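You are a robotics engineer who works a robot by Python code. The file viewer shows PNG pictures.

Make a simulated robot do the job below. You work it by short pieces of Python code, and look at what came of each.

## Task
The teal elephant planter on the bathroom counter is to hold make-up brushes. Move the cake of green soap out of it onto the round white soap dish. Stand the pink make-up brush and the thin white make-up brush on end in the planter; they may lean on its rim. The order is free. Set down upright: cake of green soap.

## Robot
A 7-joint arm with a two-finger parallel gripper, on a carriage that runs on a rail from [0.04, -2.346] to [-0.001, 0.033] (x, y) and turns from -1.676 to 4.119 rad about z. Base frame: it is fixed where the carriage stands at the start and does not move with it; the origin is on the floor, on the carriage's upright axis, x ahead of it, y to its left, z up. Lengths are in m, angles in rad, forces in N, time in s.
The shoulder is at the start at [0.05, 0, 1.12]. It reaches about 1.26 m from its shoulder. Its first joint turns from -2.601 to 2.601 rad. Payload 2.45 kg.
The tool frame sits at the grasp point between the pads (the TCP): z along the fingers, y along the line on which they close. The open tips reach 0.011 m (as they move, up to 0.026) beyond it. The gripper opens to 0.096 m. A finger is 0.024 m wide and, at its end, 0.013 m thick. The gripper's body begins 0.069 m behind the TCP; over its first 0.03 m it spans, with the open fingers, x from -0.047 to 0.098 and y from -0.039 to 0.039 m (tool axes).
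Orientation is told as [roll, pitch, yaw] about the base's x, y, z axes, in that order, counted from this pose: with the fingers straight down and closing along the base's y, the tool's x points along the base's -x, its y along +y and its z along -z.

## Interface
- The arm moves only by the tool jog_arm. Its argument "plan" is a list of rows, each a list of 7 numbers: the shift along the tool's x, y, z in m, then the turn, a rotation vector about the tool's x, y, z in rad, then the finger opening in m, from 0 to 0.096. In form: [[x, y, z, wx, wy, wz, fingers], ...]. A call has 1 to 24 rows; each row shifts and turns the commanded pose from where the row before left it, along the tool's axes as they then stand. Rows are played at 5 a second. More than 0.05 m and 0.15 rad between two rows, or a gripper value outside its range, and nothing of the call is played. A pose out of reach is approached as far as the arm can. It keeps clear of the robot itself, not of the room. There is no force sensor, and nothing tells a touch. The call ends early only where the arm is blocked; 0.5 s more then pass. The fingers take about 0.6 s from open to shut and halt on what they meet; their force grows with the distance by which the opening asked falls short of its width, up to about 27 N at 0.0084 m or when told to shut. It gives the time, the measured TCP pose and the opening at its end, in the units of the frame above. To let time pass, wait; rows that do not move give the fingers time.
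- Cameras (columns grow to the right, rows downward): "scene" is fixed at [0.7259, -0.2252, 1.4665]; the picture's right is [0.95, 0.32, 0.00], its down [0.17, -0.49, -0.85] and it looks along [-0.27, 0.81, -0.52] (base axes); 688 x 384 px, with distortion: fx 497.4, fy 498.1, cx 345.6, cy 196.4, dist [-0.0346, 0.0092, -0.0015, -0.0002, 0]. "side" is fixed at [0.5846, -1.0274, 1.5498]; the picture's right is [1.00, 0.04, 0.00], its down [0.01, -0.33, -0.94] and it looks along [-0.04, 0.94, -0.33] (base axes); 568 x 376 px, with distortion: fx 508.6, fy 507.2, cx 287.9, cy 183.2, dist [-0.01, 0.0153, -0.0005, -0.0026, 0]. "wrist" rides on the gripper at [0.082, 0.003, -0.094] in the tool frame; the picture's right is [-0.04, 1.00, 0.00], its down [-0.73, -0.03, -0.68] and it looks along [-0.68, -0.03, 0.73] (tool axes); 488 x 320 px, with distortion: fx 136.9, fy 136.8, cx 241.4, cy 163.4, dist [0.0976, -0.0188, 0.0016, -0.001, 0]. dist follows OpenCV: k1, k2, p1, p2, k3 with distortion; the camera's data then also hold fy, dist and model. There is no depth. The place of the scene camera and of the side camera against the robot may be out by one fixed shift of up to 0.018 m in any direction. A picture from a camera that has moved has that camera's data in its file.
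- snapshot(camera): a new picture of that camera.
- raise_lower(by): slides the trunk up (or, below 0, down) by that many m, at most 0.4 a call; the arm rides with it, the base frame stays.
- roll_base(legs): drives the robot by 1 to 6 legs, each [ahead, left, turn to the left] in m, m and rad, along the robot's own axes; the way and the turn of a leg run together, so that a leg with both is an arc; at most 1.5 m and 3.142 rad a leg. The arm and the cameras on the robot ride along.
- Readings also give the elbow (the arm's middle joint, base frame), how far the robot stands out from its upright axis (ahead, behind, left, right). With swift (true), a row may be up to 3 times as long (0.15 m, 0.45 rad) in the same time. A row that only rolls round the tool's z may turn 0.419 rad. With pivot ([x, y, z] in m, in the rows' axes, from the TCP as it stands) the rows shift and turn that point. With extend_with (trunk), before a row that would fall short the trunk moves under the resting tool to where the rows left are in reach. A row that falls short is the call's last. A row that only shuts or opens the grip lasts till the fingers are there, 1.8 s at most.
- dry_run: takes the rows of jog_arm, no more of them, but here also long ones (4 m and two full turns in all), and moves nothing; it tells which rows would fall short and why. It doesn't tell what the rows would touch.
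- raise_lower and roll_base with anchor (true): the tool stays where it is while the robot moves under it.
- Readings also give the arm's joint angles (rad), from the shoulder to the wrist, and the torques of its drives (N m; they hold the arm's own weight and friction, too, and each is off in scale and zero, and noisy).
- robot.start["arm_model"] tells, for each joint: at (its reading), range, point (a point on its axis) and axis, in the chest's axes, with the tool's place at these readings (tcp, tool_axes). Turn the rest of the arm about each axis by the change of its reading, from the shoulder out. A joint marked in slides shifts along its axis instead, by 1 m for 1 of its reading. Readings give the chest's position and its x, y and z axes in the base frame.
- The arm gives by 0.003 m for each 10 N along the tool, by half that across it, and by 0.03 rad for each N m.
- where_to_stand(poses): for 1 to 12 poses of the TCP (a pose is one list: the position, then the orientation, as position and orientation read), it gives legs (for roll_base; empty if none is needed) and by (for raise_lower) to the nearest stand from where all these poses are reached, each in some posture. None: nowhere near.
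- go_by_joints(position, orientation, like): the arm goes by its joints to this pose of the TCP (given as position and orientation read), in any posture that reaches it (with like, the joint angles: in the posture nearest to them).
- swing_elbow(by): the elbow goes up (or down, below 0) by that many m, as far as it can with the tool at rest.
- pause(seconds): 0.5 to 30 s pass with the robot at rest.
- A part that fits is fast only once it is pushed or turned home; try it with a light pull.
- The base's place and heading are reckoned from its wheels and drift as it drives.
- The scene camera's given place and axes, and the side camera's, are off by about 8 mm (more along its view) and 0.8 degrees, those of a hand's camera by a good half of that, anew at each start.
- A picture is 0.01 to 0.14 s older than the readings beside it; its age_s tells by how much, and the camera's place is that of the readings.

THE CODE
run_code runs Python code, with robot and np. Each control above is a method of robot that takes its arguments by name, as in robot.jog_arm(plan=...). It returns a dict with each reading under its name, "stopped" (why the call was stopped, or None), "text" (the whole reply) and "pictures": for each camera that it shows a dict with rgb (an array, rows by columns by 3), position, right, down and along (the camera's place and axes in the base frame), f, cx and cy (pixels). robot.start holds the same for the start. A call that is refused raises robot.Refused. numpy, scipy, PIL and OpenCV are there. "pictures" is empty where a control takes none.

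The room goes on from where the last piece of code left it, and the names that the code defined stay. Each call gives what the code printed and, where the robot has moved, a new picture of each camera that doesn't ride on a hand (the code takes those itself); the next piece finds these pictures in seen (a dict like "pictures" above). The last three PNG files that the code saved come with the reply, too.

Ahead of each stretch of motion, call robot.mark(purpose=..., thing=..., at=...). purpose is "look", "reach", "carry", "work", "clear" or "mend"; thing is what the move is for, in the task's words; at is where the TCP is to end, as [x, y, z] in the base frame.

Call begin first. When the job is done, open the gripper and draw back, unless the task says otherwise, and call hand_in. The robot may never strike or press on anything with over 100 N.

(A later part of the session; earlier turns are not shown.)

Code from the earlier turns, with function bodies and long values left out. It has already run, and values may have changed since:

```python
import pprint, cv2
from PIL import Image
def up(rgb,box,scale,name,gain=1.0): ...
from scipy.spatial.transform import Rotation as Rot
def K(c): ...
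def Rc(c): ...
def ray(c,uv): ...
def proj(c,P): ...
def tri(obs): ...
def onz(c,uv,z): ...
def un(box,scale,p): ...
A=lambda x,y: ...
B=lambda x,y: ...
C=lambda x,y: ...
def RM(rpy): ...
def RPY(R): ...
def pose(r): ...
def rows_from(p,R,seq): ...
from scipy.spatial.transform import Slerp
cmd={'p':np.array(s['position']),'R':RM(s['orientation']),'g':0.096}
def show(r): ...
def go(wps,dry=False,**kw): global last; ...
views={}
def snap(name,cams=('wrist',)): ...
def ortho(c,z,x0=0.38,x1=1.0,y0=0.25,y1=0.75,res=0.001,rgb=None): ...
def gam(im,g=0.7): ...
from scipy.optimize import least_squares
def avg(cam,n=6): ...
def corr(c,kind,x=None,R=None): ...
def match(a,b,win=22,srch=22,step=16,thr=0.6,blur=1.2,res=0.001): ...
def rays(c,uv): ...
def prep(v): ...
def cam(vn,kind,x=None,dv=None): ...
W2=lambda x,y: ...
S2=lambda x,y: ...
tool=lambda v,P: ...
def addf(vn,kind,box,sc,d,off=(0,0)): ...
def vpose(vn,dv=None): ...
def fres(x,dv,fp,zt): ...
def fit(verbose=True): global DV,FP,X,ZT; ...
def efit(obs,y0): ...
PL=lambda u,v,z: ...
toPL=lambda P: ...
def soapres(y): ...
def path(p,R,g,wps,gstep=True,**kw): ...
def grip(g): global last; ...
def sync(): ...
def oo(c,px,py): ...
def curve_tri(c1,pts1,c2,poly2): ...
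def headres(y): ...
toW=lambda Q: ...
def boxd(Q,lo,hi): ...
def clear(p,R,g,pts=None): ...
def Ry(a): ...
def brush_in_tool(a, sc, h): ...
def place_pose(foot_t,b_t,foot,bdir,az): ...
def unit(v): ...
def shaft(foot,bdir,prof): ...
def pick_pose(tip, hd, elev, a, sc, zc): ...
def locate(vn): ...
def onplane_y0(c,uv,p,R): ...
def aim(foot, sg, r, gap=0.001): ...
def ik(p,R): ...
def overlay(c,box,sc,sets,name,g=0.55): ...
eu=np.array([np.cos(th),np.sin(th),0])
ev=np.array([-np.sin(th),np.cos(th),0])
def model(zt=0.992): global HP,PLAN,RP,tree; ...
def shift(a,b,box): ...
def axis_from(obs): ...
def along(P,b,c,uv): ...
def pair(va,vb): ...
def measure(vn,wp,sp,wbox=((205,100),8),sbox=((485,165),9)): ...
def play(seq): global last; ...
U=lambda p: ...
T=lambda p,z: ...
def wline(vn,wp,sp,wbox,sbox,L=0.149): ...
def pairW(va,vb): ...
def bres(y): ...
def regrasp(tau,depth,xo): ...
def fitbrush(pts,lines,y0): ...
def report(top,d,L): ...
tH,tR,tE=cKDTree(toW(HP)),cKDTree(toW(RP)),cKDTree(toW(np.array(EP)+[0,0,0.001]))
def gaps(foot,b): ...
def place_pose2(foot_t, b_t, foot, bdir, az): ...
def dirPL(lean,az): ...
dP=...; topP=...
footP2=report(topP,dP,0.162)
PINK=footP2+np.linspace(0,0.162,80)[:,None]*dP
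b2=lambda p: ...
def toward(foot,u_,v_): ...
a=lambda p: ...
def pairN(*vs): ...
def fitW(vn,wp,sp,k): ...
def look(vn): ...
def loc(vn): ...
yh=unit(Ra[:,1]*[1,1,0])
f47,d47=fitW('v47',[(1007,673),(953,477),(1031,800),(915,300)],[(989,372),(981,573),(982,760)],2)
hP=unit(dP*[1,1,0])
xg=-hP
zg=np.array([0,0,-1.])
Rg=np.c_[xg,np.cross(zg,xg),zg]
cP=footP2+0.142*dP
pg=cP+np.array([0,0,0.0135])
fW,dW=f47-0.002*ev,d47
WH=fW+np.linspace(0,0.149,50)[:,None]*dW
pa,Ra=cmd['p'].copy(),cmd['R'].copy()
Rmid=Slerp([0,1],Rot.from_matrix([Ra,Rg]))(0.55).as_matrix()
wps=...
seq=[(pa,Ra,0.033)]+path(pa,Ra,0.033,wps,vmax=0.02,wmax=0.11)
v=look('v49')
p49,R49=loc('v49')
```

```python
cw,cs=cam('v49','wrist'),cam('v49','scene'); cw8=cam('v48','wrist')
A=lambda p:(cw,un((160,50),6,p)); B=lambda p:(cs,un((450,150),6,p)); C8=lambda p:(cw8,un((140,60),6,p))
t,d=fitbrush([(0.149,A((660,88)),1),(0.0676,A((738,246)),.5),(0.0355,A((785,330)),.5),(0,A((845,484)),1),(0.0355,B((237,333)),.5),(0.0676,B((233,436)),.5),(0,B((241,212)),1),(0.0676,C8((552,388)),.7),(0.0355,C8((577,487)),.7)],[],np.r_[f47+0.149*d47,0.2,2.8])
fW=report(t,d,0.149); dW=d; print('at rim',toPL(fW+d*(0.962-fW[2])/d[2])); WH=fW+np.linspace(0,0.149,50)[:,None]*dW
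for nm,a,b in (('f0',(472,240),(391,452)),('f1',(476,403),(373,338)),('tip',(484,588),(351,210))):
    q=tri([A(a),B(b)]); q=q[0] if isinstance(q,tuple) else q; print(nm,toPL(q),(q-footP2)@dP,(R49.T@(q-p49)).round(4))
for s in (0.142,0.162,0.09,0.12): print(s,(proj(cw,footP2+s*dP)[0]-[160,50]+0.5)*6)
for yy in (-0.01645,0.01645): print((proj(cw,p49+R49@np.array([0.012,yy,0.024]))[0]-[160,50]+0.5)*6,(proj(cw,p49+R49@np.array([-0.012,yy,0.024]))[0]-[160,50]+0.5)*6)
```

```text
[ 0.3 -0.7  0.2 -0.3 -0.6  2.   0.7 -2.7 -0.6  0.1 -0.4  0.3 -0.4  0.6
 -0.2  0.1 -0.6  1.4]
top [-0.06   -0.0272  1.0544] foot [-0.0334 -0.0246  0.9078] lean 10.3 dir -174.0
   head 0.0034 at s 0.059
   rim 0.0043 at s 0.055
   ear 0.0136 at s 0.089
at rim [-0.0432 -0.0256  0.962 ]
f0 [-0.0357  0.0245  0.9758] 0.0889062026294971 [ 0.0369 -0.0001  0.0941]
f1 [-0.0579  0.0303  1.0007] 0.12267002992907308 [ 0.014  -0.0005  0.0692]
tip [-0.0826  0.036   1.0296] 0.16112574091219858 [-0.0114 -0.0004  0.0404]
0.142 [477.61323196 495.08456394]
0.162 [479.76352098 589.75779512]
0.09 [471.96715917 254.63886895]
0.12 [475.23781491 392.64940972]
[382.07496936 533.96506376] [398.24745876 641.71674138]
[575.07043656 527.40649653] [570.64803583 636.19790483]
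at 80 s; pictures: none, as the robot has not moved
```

```python
pa=cmd['p'].copy()
pg2=pa+Rg@np.array([0.0010,-0.0009,0.0405])
robot.mark(purpose='reach',thing='pink make-up brush',at=[float(x) for x in pg2])
r=go([(pg2,Rg,0.029)],n=6)
v=look('v50'); p50,R50=loc('v50'); print(p50,p50-cmd['p'],R50.T@(footP2+0.142*dP-p50))
Image.fromarray(gam(cv2.resize(v['wrist']['rgb'][110:200,205:275],None,fx=12,fy=12,interpolation=cv2.INTER_CUBIC),0.5)).save('a.png')
Image.fromarray(gam(cv2.resize(v['scene']['rgb'][150:310,450:600],None,fx=6,fy=6,interpolation=cv2.INTER_CUBIC),0.5)).save('b.png')
```

```text
{'stopped': None, 'time': 81.3, 'position': [0.7722, 0.5814, 1.0268], 'orientation': [-0.001, 0.0, 2.074], 'finger_gap': 0.0286, 'joint angles': [-0.677, 1.703, 0.237, 0.237, 0.0, -1.703, -1.396], 'joint torques': [0.3, 30.89, 7.13, 4.32, 0.11, 0.16, -0.23], 'chest position': [-0.0003, 0.0007, 1.1192]}
err [-0.001   0.001  -0.0011] [ 0.0005 -0.0009  0.0031]
171 matches
located [-0.0001 -0.0006  0.001   0.0018 -0.0017  0.0003] 0.0742375707935139
[0.77196415 0.58047149 1.02797902] [-1.25891381e-03  2.91353611e-05  4.92336780e-05] [0.00051155 0.00032929 0.01304809]
at 81 s; pictures: scene, side, a.png, b.png
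```

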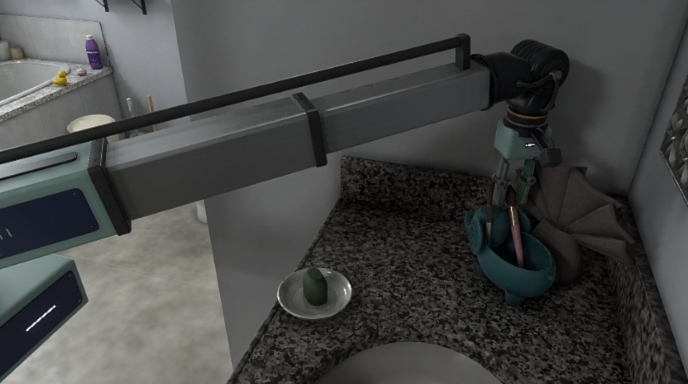

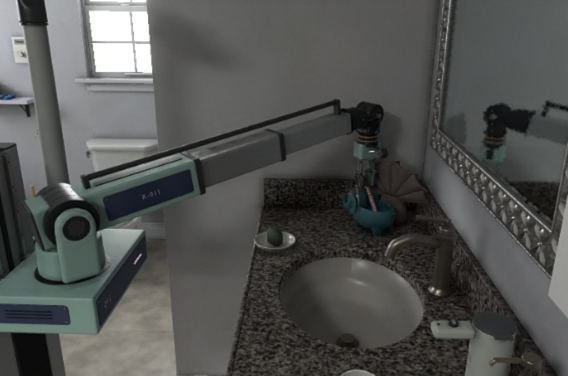

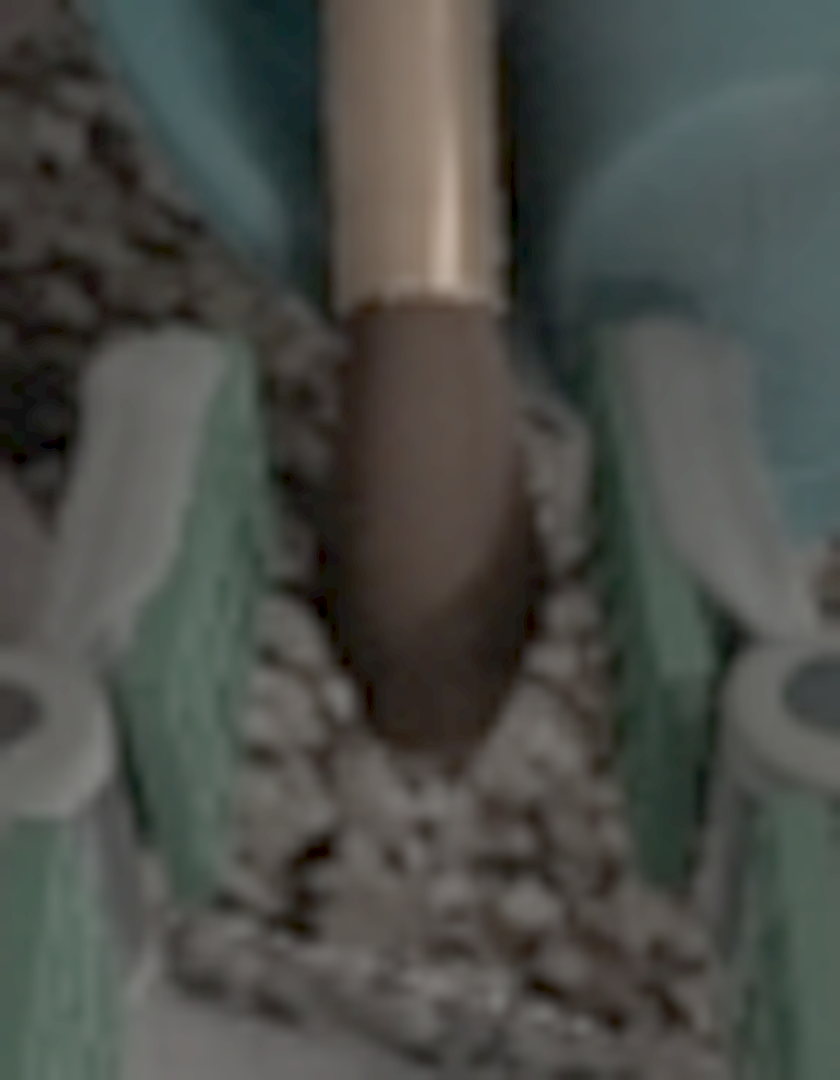

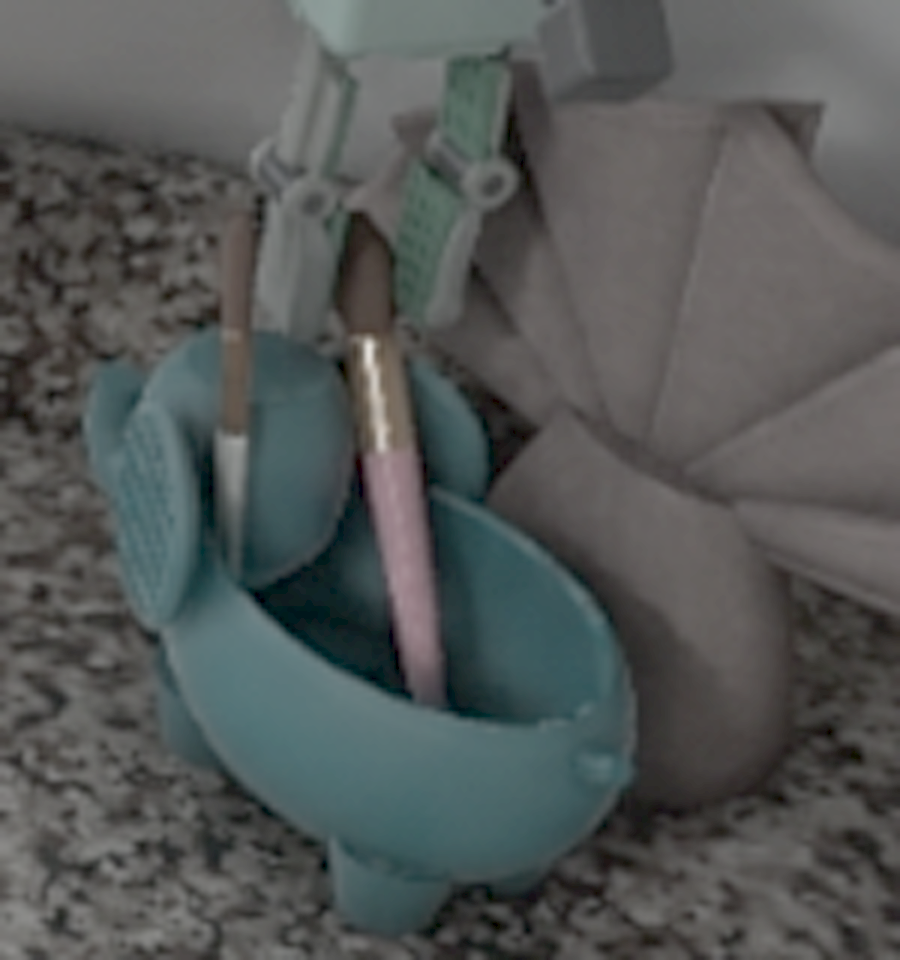

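```python
r=robot.jog_arm(plan=[[0,0,0,0,0,0,0.0235],[0,0,0,0,0,0,0.0202],[0,0,0,0,0,0,0.0168]]); last=r; cmd['g']=0.0168; show(r)
v=look('v51'); p51,R51=loc('v51'); print(p51,p51-cmd['p'])
Image.fromarray(gam(cv2.resize(v['wrist']['rgb'][20:200,160:320],None,fx=6,fy=6,interpolation=cv2.INTER_CUBIC),0.5)).save('a.png')
Image.fromarray(gam(cv2.resize(v['scene']['rgb'][150:310,450:600],None,fx=6,fy=6,interpolation=cv2.INTER_CUBIC),0.5)).save('b.png')
```

```text
{'stopped': None, 'time': 82.5, 'position': [0.7721, 0.5814, 1.0267], 'orientation': [-0.001, 0.0, 2.074], 'finger_gap': 0.0211, 'joint angles': [-0.677, 1.703, 0.237, 0.237, 0.0, -1.702, -1.396], 'joint torques': [-0.14, 31.42, 6.78, 3.47, 0.01, 0.13, -0.29], 'chest position': [-0.0003, 0.0007, 1.1192]}
172 matches
located [-0.0001 -0.0006  0.0007  0.0018 -0.0012  0.0001] 0.062048427072269874
[0.77192741 0.58039895 1.02757391] [-1.29565805e-03 -4.34061732e-05 -3.55879413e-04]
at 83 s; pictures: scene, side, a.png, b.png
```

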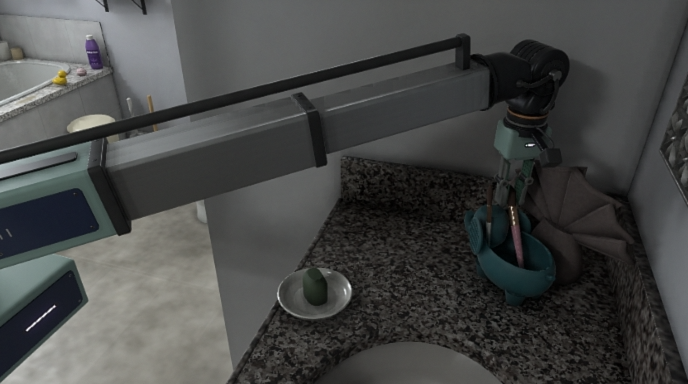

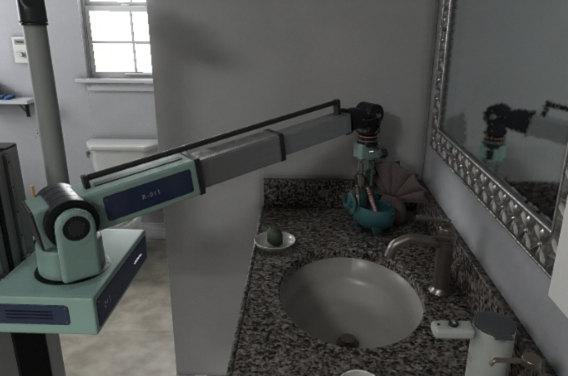

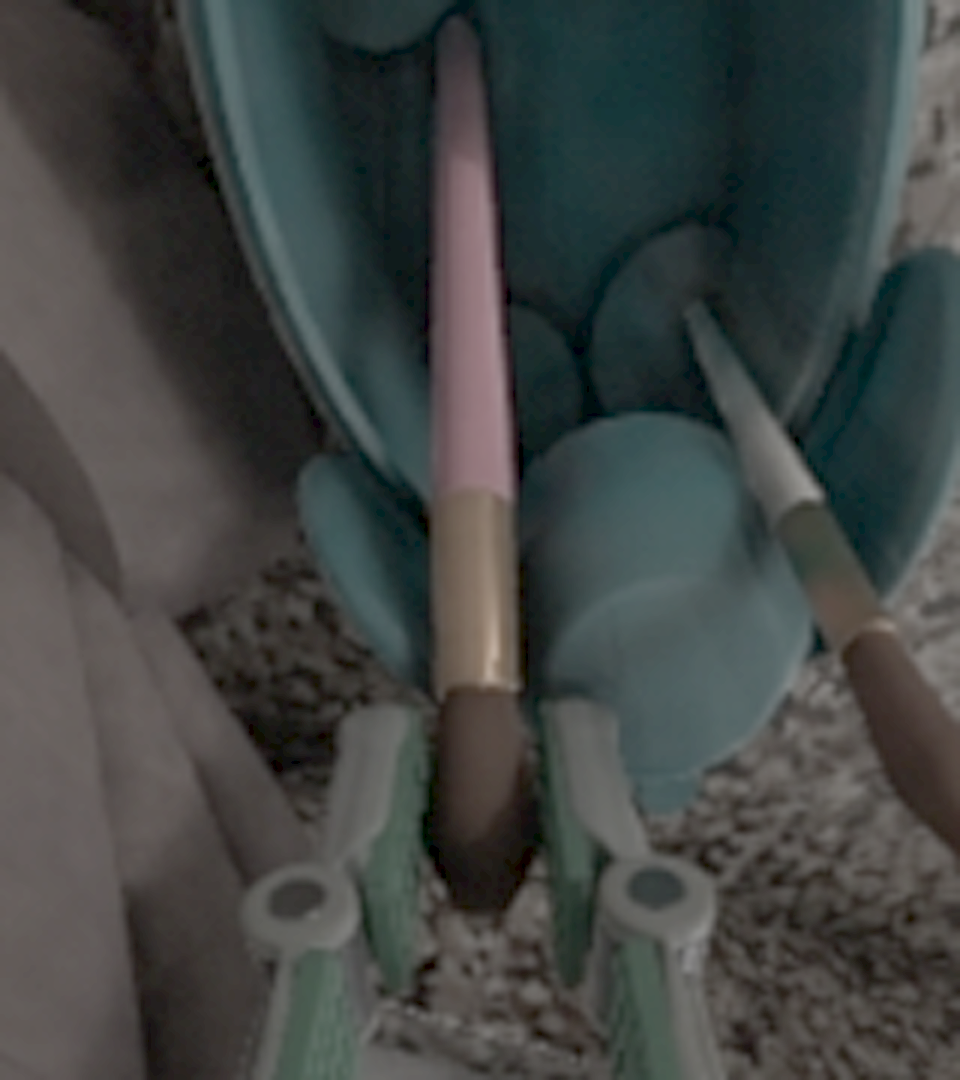

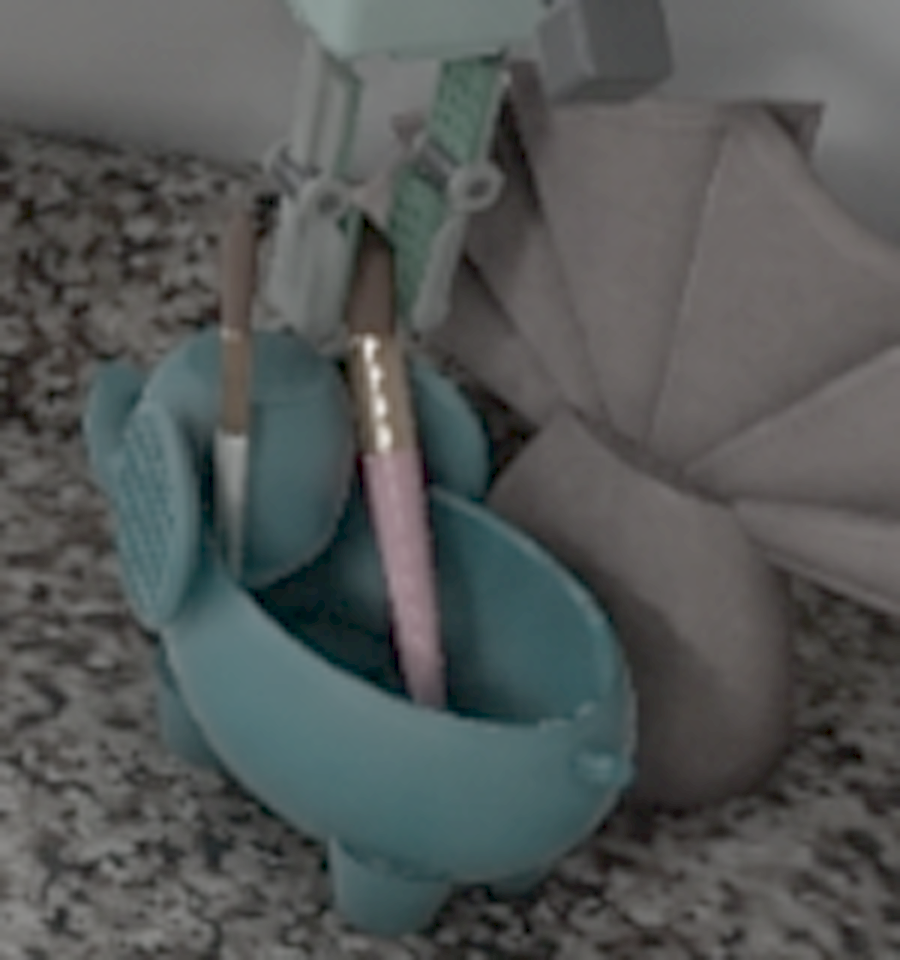

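```python
cw,cs=cam('v51','wrist'),cam('v51','scene'); cw9=cam('v49','wrist')
A=lambda p:(cw,un((160,20),6,p)); B=lambda p:(cs,un((450,150),6,p)); A9=lambda p:(cw9,un((160,50),6,p))
for nm,obs in (('Wfoot',[A((693,308)),A9((660,88))]),('Wf0',[A((800,510)),A9((738,246)),B((233,436)),C8((552,388))]),('Wf1',[A((870,637)),A9((785,330)),B((237,333)),C8((577,487))]),
               ('Pfoot',[A((458,30)),C8((312,258))]),('Pf0',[A((474,497)),B((391,452)),C8((465,485))]),('Pf1',[A((479,690)),B((373,338))])):
    q,e=tri(obs); print(nm,toPL(q),e)
print('W foot on floor',toPL(onz(*A((693,308)),0.9075)),toPL(onz(*A9((660,88)),0.9075)))
for s in (0,0.003,0.089,0.1225,0.162): print(s,(proj(cw,footP2+s*dP)[0]-[160,20]+0.5)*6)
ssP=np.linspace(0.03,0.13,101); radP=0.0037+(0.0105-0.0037)*ssP/0.142
def gapsP(foot,b):
    Q=foot+ssP[:,None]*b; return np.array([(t.query(Q)[0]-radP).min() for t in (tH,tR,tE)])
print(gapsP(footP2,dP))
fE=PL(-0.0285,0.023,0.907); print('earlier rest',gapsP(fE,unit(PL(-0.0394,0.026,0.962)-fE)),'white now',gaps(fW,dW))
```

```text
Wfoot [-0.0332 -0.0233  0.9133] [0.0001, 0.0001]
Wf0 [-0.048  -0.0258  0.9878] [0.0002, 0.0001, 0.0003, 0.0003]
Wf1 [-0.0535 -0.0268  1.0191] [0.0004, 0.0006, 0.0009, 0.0009]
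Pfoot [0.0158 0.0128 0.9114] [0.0015, 0.0015]
Pf0 [-0.0368  0.025   0.9744] [0.001, 0.0006, 0.0009]
Pf1 [-0.0574  0.0302  1.0007] [0.0002, 0.0002]
W foot on floor [-0.0346 -0.0241  0.9075] [-0.0343 -0.0241  0.9075]
0 [462.95692305  24.49255775]
0.003 [463.38173981  40.59779163]
0.089 [475.50847335 508.46209059]
0.1225 [480.14932458 694.49253202]
0.162 [485.64393194 922.91426992]
[-0.00035187  0.00525247 -0.00095546]
earlier rest [-0.00015546 -0.00027327  0.00518283] white now [-0.00031489  0.00061199  0.00953035]
at 83 s; pictures: none, as the robot has not moved
```

```python
fP0=footP2.copy(); dP0=dP.copy()
fT=PL(-0.0325,0.0228,0.907)
def aimP(foot,gap):
    def res(y):
        bd=unit(PL(y[0],y[1],0.962)-foot); return gapsP(foot,bd)[:2]-gap
    y=least_squares(res,[-0.038,0.025],diff_step=0.02).x; bd=unit(PL(y[0],y[1],0.962)-foot)
    print('notch',y.round(4),'lean',np.degrees(np.arccos(bd[2])).round(1),'dir',np.degrees(np.arctan2(bd@ev,bd@eu)).round(0)); return bd
aimP(fT,0.0); bT=aimP(fT,0.0007)
fI=fT+0.0045*eu-0.002*ev+np.array([0,0,0.005])
rv=np.cross(dP0,bT); rv=rv/np.linalg.norm(rv)*np.arcsin(np.linalg.norm(rv)); print(np.degrees(np.linalg.norm(rv)))
pa,Ra=cmd['p'].copy(),cmd['R'].copy(); seq=[]
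N=18
for i in range(1,N+1):
    x=np.clip((i-2)/(N-2),0,1); s=0.5*x+0.5*x*x*(3-2*x)
    Qr=Rot.from_rotvec(rv*s).as_matrix(); sf=s**1.15
    f=fP0+(fI-fP0)*sf; f[2]=fP0[2]+min(1,i/3)*(0.008+(fI[2]-fP0[2]-0.008)*s)
    pp,RR=f+Qr@(pa-fP0),Qr@Ra; seq.append((pp,RR,cmd['g']))
    print(i,toPL(f),np.degrees(np.arccos((Qr@dP0)[2])).round(1),gapsP(f,Qr@dP0).round(4),clear(pp,RR,0.021)[0],[float(z) for z in clear(pp,RR,0.021,WH)])
print(seq[-1][0],ik(*seq[-1][:2]))
print(robot.dry_run(plan=rows_from(pa,Ra,seq))['text'])
```

```text
notch [-0.0394  0.0257] lean 7.8 dir 157.0
notch [-0.0384  0.0256] lean 6.8 dir 155.0
33.24394124847939
1 [0.0178 0.0117 0.9086] 39.9 [0.0007 0.0067 0.0002] 0.0101 [0.0276, 0.0486]
2 [0.0178 0.0117 0.9113] 39.9 [0.0019 0.0081 0.0014] 0.0128 [0.0276, 0.0511]
3 [0.0168 0.0119 0.9139] 38.7 [0.0039 0.01   0.0036] 0.017 [0.0269, 0.0549]
4 [0.0152 0.0122 0.9138] 37.1 [0.0047 0.0105 0.0048] 0.019 [0.0264, 0.0566]
5 [0.0131 0.0126 0.9137] 35.2 [0.0056 0.0109 0.0059] 0.0213 [0.026, 0.0587]
6 [0.0105 0.0131 0.9136] 33.1 [0.0064 0.0111 0.0072] 0.0238 [0.0258, 0.061]
7 [0.0076 0.0137 0.9134] 30.9 [0.0071 0.0113 0.0082] 0.0264 [0.026, 0.0634]
8 [0.0043 0.0144 0.9133] 28.4 [0.0076 0.0112 0.0092] 0.029 [0.0265, 0.066]
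9 [8.000e-04 1.510e-02 9.131e-01] 25.9 [0.0079 0.011  0.0101] 0.0314 [0.0272, 0.0686]
10 [-0.0028  0.0158  0.913 ] 23.3 [0.008  0.0107 0.0107] 0.0337 [0.0282, 0.0712]
11 [-0.0066  0.0165  0.9128] 20.7 [0.0078 0.0102 0.0112] 0.0357 [0.0294, 0.0737]
12 [-0.0103  0.0173  0.9127] 18.2 [0.0074 0.0096 0.0115] 0.0376 [0.0306, 0.0761]
13 [-0.014   0.018   0.9125] 15.7 [0.0069 0.0089 0.0117] 0.0392 [0.0318, 0.0782]
14 [-0.0175  0.0187  0.9124] 13.5 [0.0062 0.0081 0.0117] 0.0405 [0.0327, 0.0802]
15 [-0.0207  0.0193  0.9123] 11.4 [0.0055 0.0074 0.0117] 0.0415 [0.0327, 0.0818]
16 [-0.0236  0.0199  0.9122] 9.5 [0.0047 0.0067 0.0117] 0.0423 [0.0327, 0.0833]
17 [-0.0261  0.0204  0.9121] 8.0 [0.004  0.006  0.0116] 0.0429 [0.0328, 0.0844]
18 [-0.028   0.0208  0.912 ] 6.8 [0.0035 0.0055 0.0115] 0.0433 [0.0328, 0.0853]
[0.79105073 0.55029816 1.06377984] (array([0.85 , 0.448, 1.245]), np.float64(97.0))
every row is in reach
at 83 s; pictures: scene, side
```

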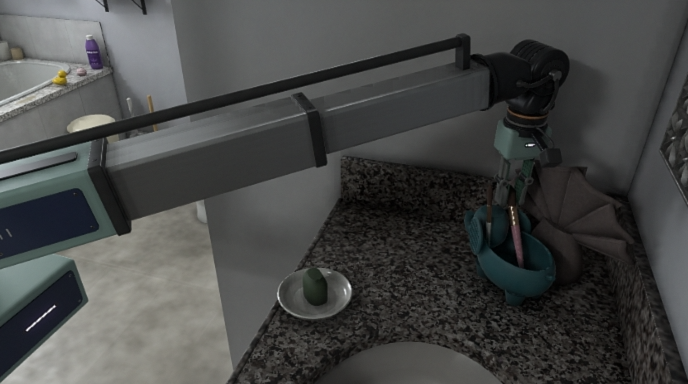

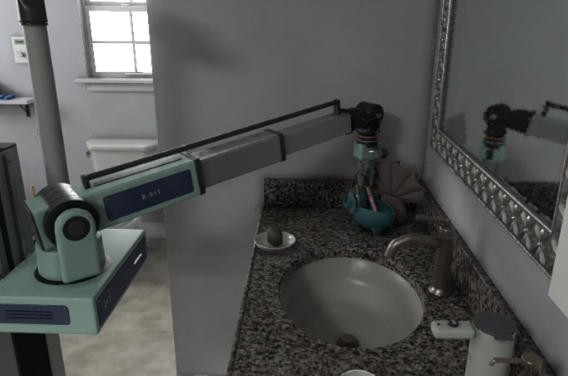

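```python
fI=fT+0.0058*eu-0.0018*ev+np.array([0,0,0.005])
seq=[]; N=21
for i in range(1,N+1):
    x=np.clip((i-2)/(N-2),0,1); s=0.5*x+0.5*x*x*(3-2*x)
    Qr=Rot.from_rotvec(rv*s).as_matrix(); sf=s**1.2
    f=fP0+(fI-fP0)*sf; f[2]=fP0[2]+min(1,i/3)*(0.009+(fI[2]-fP0[2]-0.009)*s)
    seq.append((f+Qr@(pa-fP0),Qr@Ra,cmd['g']))
ftP=R51.T@(fP0-p51); btP=R51.T@dP0
robot.mark(purpose='carry',thing='pink make-up brush',at=[float(x) for x in seq[-1][0]])
r=play(seq)
v=look('v52'); p52,R52=loc('v52'); print(p52,p52-cmd['p'])
f=p52+R52@ftP; b=R52@btP; print('rigid',toPL(f),np.degrees(np.arccos(b[2])),toPL(f+b*(0.962-f[2])/b[2]),gapsP(f,b))
def pairP(*vs):
    Image.fromarray(gam(np.hstack([cv2.resize(views[k]['wrist']['rgb'][10:190,195:295],None,fx=6,fy=6,interpolation=cv2.INTER_CUBIC) for k in vs]),0.5)).save('a.png')
    Image.fromarray(gam(np.hstack([cv2.resize(views[k]['scene']['rgb'][160:290,465:540],None,fx=8,fy=8,interpolation=cv2.INTER_CUBIC) for k in vs]),0.5)).save('b.png')
pairP('v51','v52')
```

```text
{'stopped': None, 'time': 87.3, 'position': [0.7901, 0.5486, 1.0633], 'orientation': [0.023, -0.577, 2.054], 'finger_gap': 0.0211, 'joint angles': [-0.508, 1.707, 0.232, 0.232, 0.581, -1.695, -1.475], 'joint torques': [0.12, 30.89, 7.58, 5.25, 0.87, 0.16, -0.39], 'chest position': [-0.0003, 0.0007, 1.1192]}
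err [-0.002  -0.0009 -0.0005]
88 matches
located [ 0.0008 -0.0004 -0.0004  0.0016  0.0039 -0.0011] 0.12781653255384384
[0.79113447 0.5480056  1.06258398] [-0.00094328 -0.00147084 -0.00119585]
rigid [-0.0254  0.0197  0.9108] 6.84618032762842 [-0.0309  0.0225  0.962 ] [0.0050907  0.0073273  0.01311083]
at 87 s; pictures: scene, side, a.png, b.png
```

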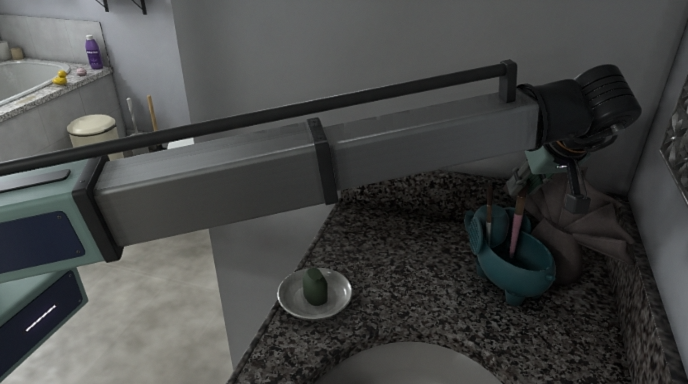

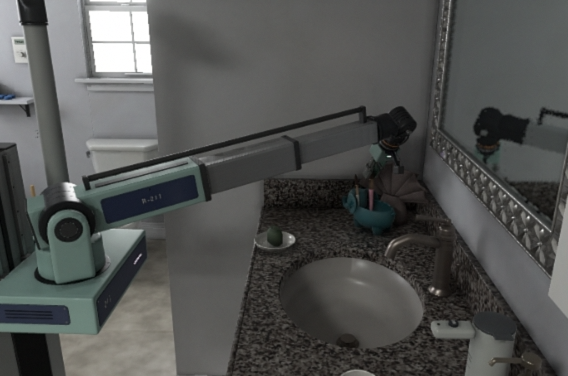

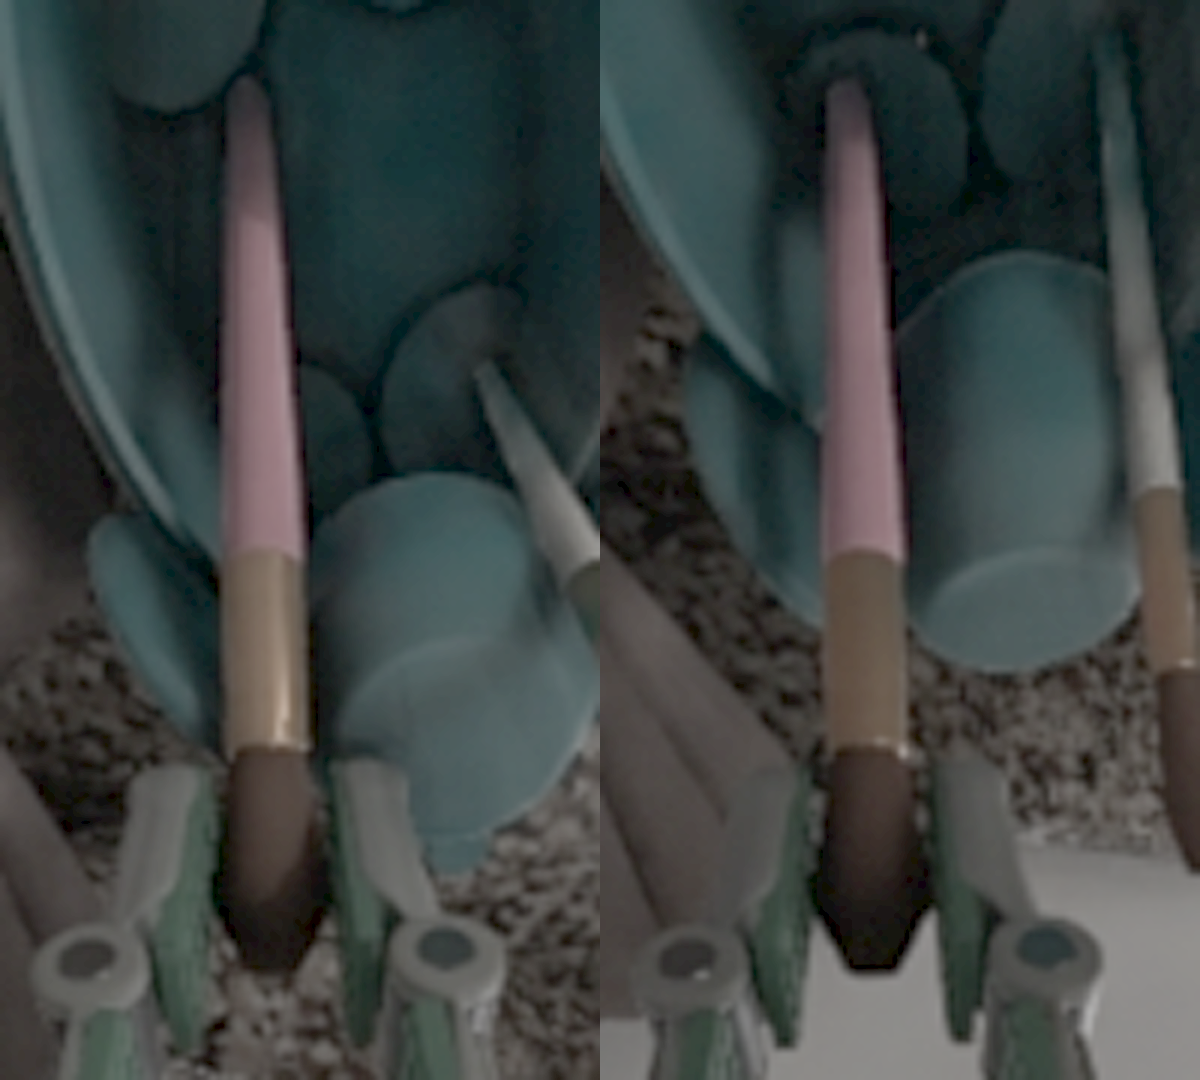

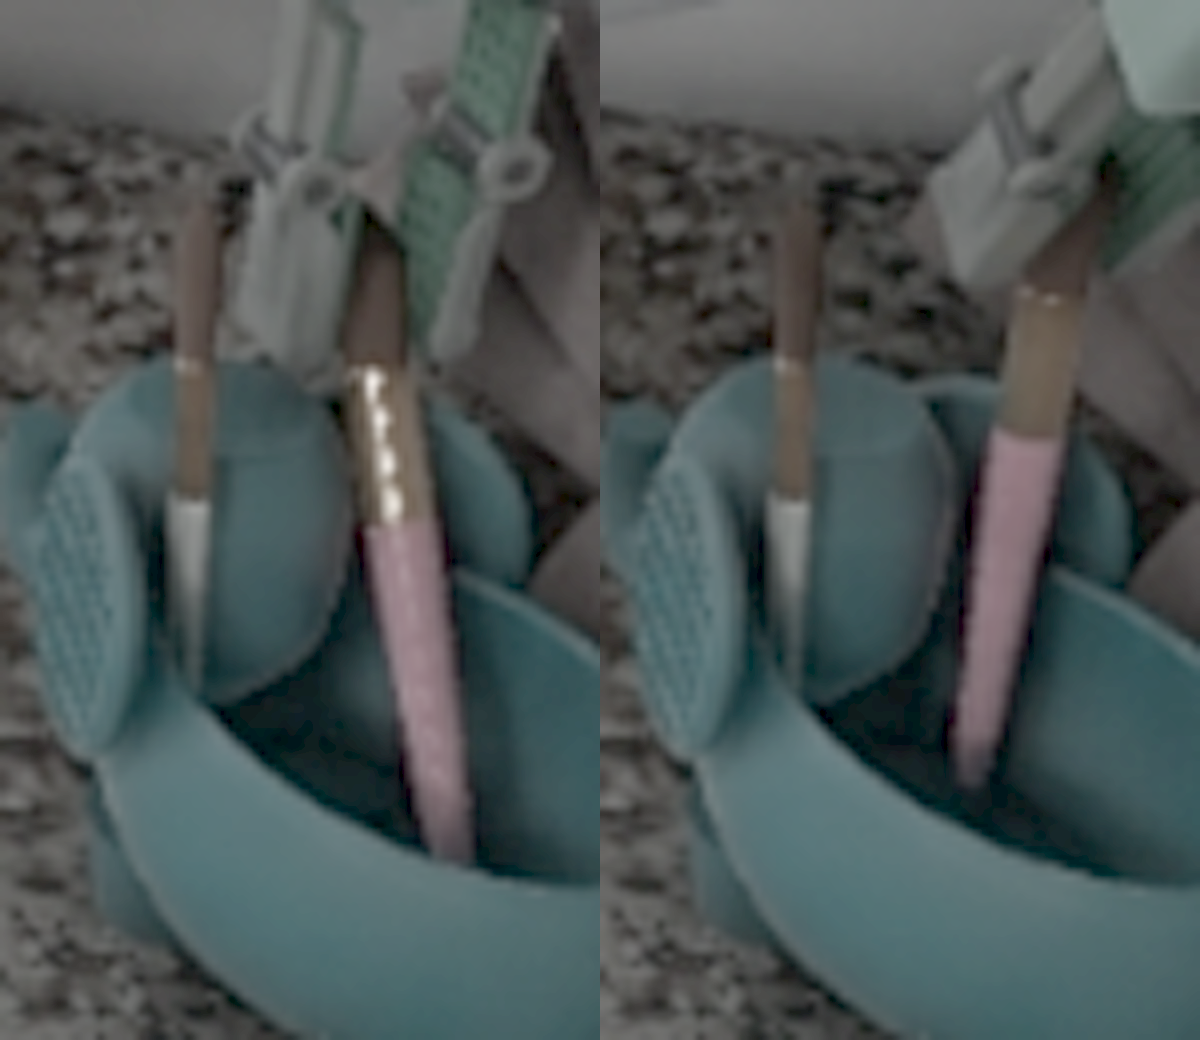

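```python
cw,cs=cam('v52','wrist'),cam('v52','scene')
toA=lambda P,c=None:((proj(cw if c is None else c,P)[0]-[195,10]+0.5)*6).round(0); toB=lambda P:((proj(cs,P)[0]-[465,160]+0.5)*8).round(0)
print('white check',toA(PL(-0.0345,-0.0241,0.9075)),(510,35),toA(PL(-0.048,-0.0258,0.9878)),(558,490),toA(PL(-0.0535,-0.0268,1.0191)),(573,665))
print('white scene',toB(PL(-0.048,-0.0258,0.9878)),(189,502),toB(PL(-0.0535,-0.0268,1.0191)),(194,365))
f=p52+R52@ftP; b=R52@btP
print('pink scene now',[toB(f+s*b) for s in (0,0.089,0.1225)],[(371,787),(427,438),(450,296)])
print('pink scene before',[toB(fP0+s*dP0) for s in (0.089,0.1225)],[(402,525),(378,372)])
print('pink wrist now',[toA(f+s*b) for s in (0,0.089,0.1225)],[(247,80),(264,555),(268,750)])
Aw=lambda p:(cw,un((195,10),6,p)); Bs=lambda p:(cs,un((465,160),8,p))
for a_,b_ in (((247,84),(371,785)),((264,560),(427,434)),((268,752),(450,294))): q,e=tri([Aw(a_),Bs(b_)]); print(toPL(q),e)
print([toPL(f+s*b) for s in (0,0.089,0.1225)])
```

```text
white check [505.  34.] (510, 35) [557. 492.] (558, 490) [581. 669.] (573, 665)
white scene [190. 503.] (189, 502) [193. 367.] (194, 365)
pink scene now [array([363., 793.]), array([426., 436.]), array([451., 293.])] [(371, 787), (427, 438), (450, 296)]
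pink scene before [array([400., 524.]), array([376., 372.])] [(402, 525), (378, 372)]
pink wrist now [array([253.,  84.]), array([266., 568.]), array([270., 754.])] [(247, 80), (264, 555), (268, 750)]
[-0.0237  0.02    0.9138] [0.0003, 0.0003]
[-0.0343  0.0243  0.9991] [0.0008, 0.0008]
[-0.039   0.0267  1.0317] [0.0, 0.0]
[array([-0.0254,  0.0197,  0.9108]), array([-0.0349,  0.0244,  0.9991]), array([-0.0385,  0.0262,  1.0324])]
at 87 s; pictures: none, as the robot has not moved
```

```python
pa,Ra=cmd['p'].copy(),cmd['R'].copy()
dh=-0.0074*eu+0.0023*ev
seq=[(pa+dh*s+np.array([0,0,-0.0036*z]),Ra,cmd['g']) for s,z in ((0.15,0.05),(0.4,0.15),(0.65,0.28),(0.85,0.42),(0.96,0.58),(1,0.75),(1,0.9),(1,1))]
robot.mark(purpose='carry',thing='pink make-up brush',at=[float(x) for x in seq[-1][0]])
r=play(seq)
v=look('v53'); p53,R53=loc('v53'); print(p53,p53-cmd['p'])
f=p53+R53@ftP; b=R53@btP; print('rigid',toPL(f),np.degrees(np.arccos(b[2])),toPL(f+b*(0.962-f[2])/b[2]),gapsP(f,b))
cw,cs=cam('v53','wrist'),cam('v53','scene')
print('pink scene now',[toB(f+s*b) for s in (0,0.089,0.1225)])
pairP('v52','v53')
```

```text
{'stopped': None, 'time': 89.1, 'position': [0.788, 0.5559, 1.0602], 'orientation': [0.025, -0.582, 2.054], 'finger_gap': 0.0211, 'joint angles': [-0.515, 1.702, 0.232, 0.232, 0.586, -1.688, -1.47], 'joint torques': [-0.72, 30.73, 8.2, 5.67, 0.73, 0.31, -0.3], 'chest position': [-0.0003, 0.0006, 1.1192]}
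err [-0.0008 -0.0006  0.    ]
79 matches
located [-0.0008 -0.0015 -0.0031  0.0027  0.0076 -0.001 ] 0.1455250098178169
[0.7876742  0.55505758 1.05751379] [-0.00108882 -0.00142333 -0.00266605]
rigid [-0.0344  0.0215  0.9056] 6.442843399426411 [-0.0399  0.0247  0.962 ] [-0.00096861  0.0005293   0.00735405]
pink scene now [array([339., 786.]), array([404., 434.]), array([429., 294.])]
at 89 s; pictures: scene, side, a.png, b.png
```

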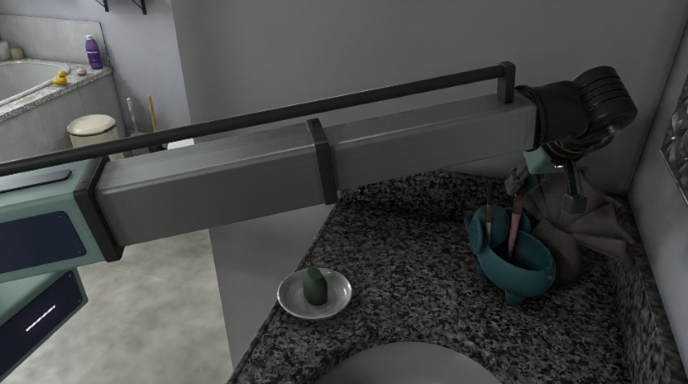

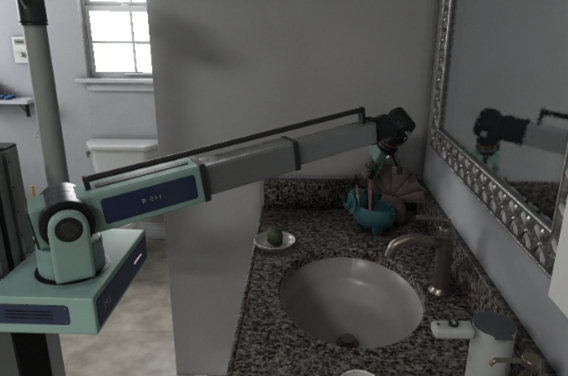

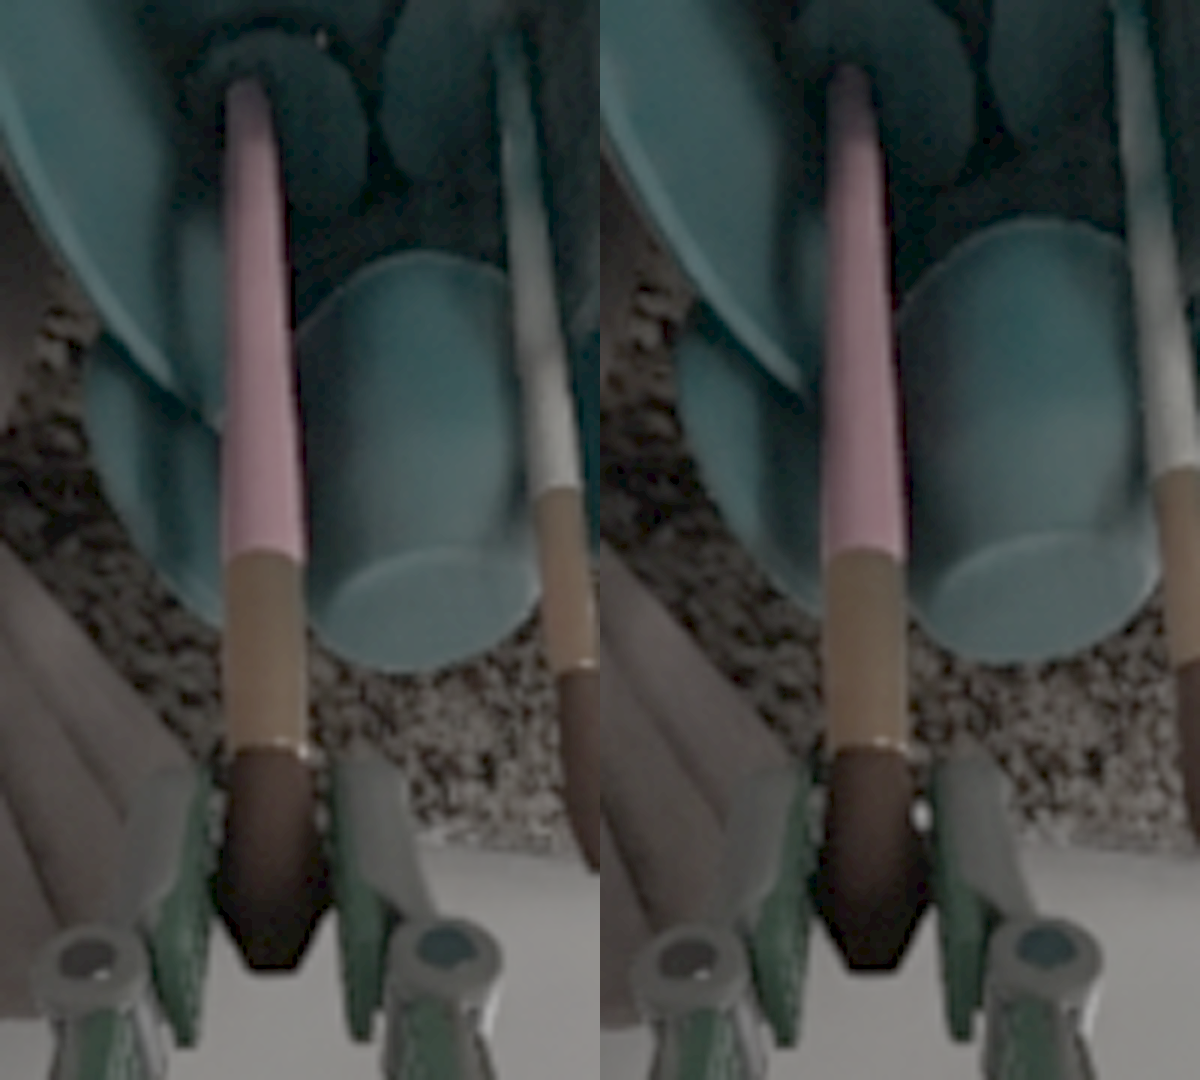

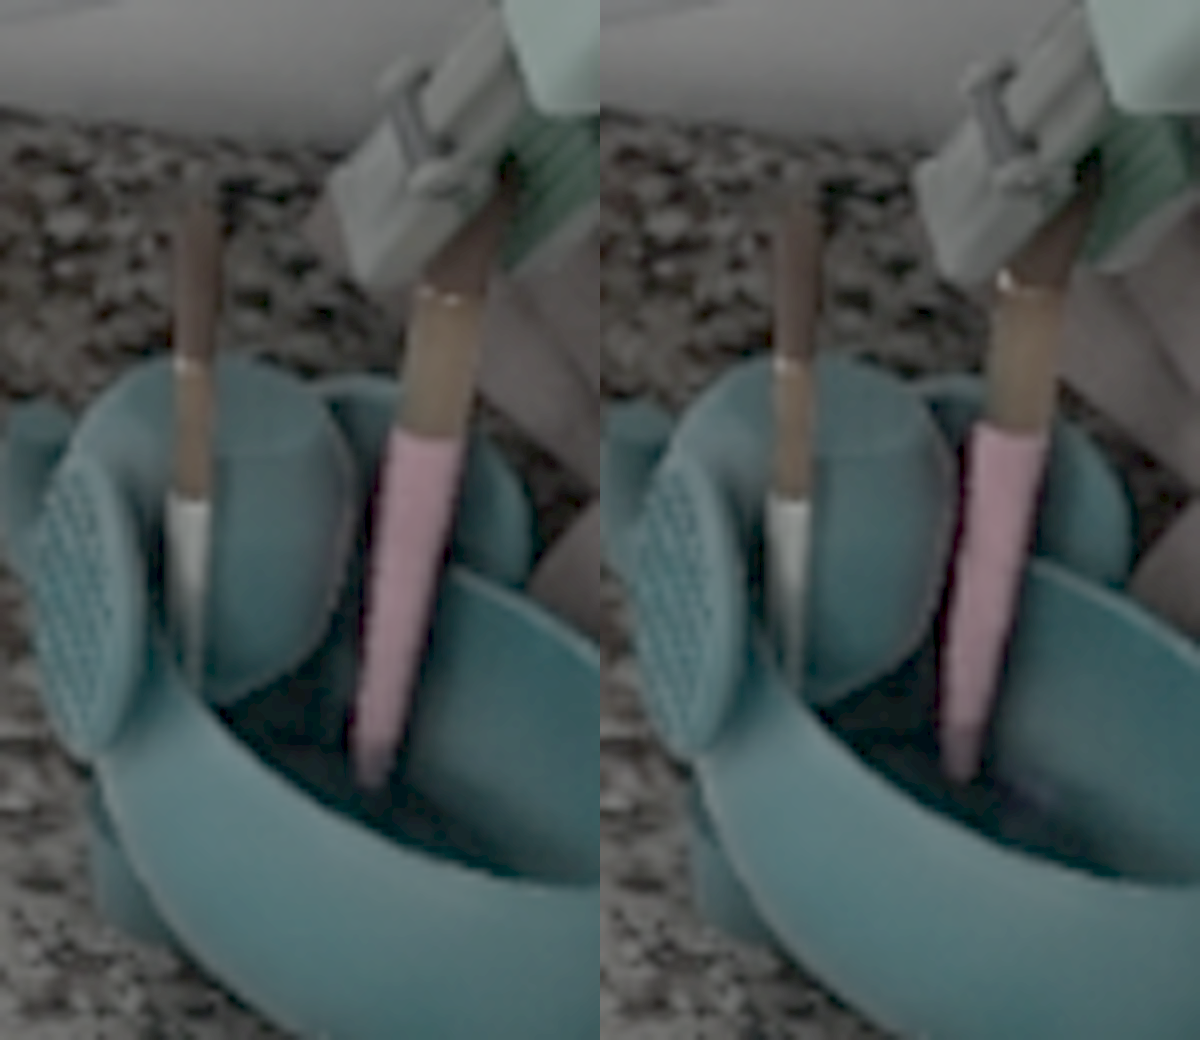

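```python
pa,Ra=cmd['p'].copy(),cmd['R'].copy()
seq=[(pa-b*0.0013*s,Ra,cmd['g']) for s in (0.4,0.8,1.0)]
robot.mark(purpose='carry',thing='pink make-up brush',at=[float(x) for x in seq[-1][0]])
r=play(seq)
v=look('v54'); p54,R54=loc('v54'); print(p54,p54-cmd['p'])
pairP('v53','v54')
```

```text
{'stopped': None, 'time': 90.0, 'position': [0.7889, 0.5541, 1.0592], 'orientation': [0.026, -0.584, 2.053], 'finger_gap': 0.0211, 'joint angles': [-0.515, 1.7, 0.232, 0.232, 0.586, -1.686, -1.471], 'joint torques': [0.32, 30.06, 7.33, 5.24, 0.85, 0.25, -0.4], 'chest position': [-0.0003, 0.0007, 1.1192]}
err [ 0.0001 -0.0022  0.0003]
79 matches
located [-0.0007 -0.0004 -0.0022  0.0024  0.0062 -0.0012] 0.14420211211184863
[0.7879342  0.5550891  1.05622533] [-0.00086078 -0.00124948 -0.00266272]
at 90 s; pictures: scene, side, a.png, b.png
```

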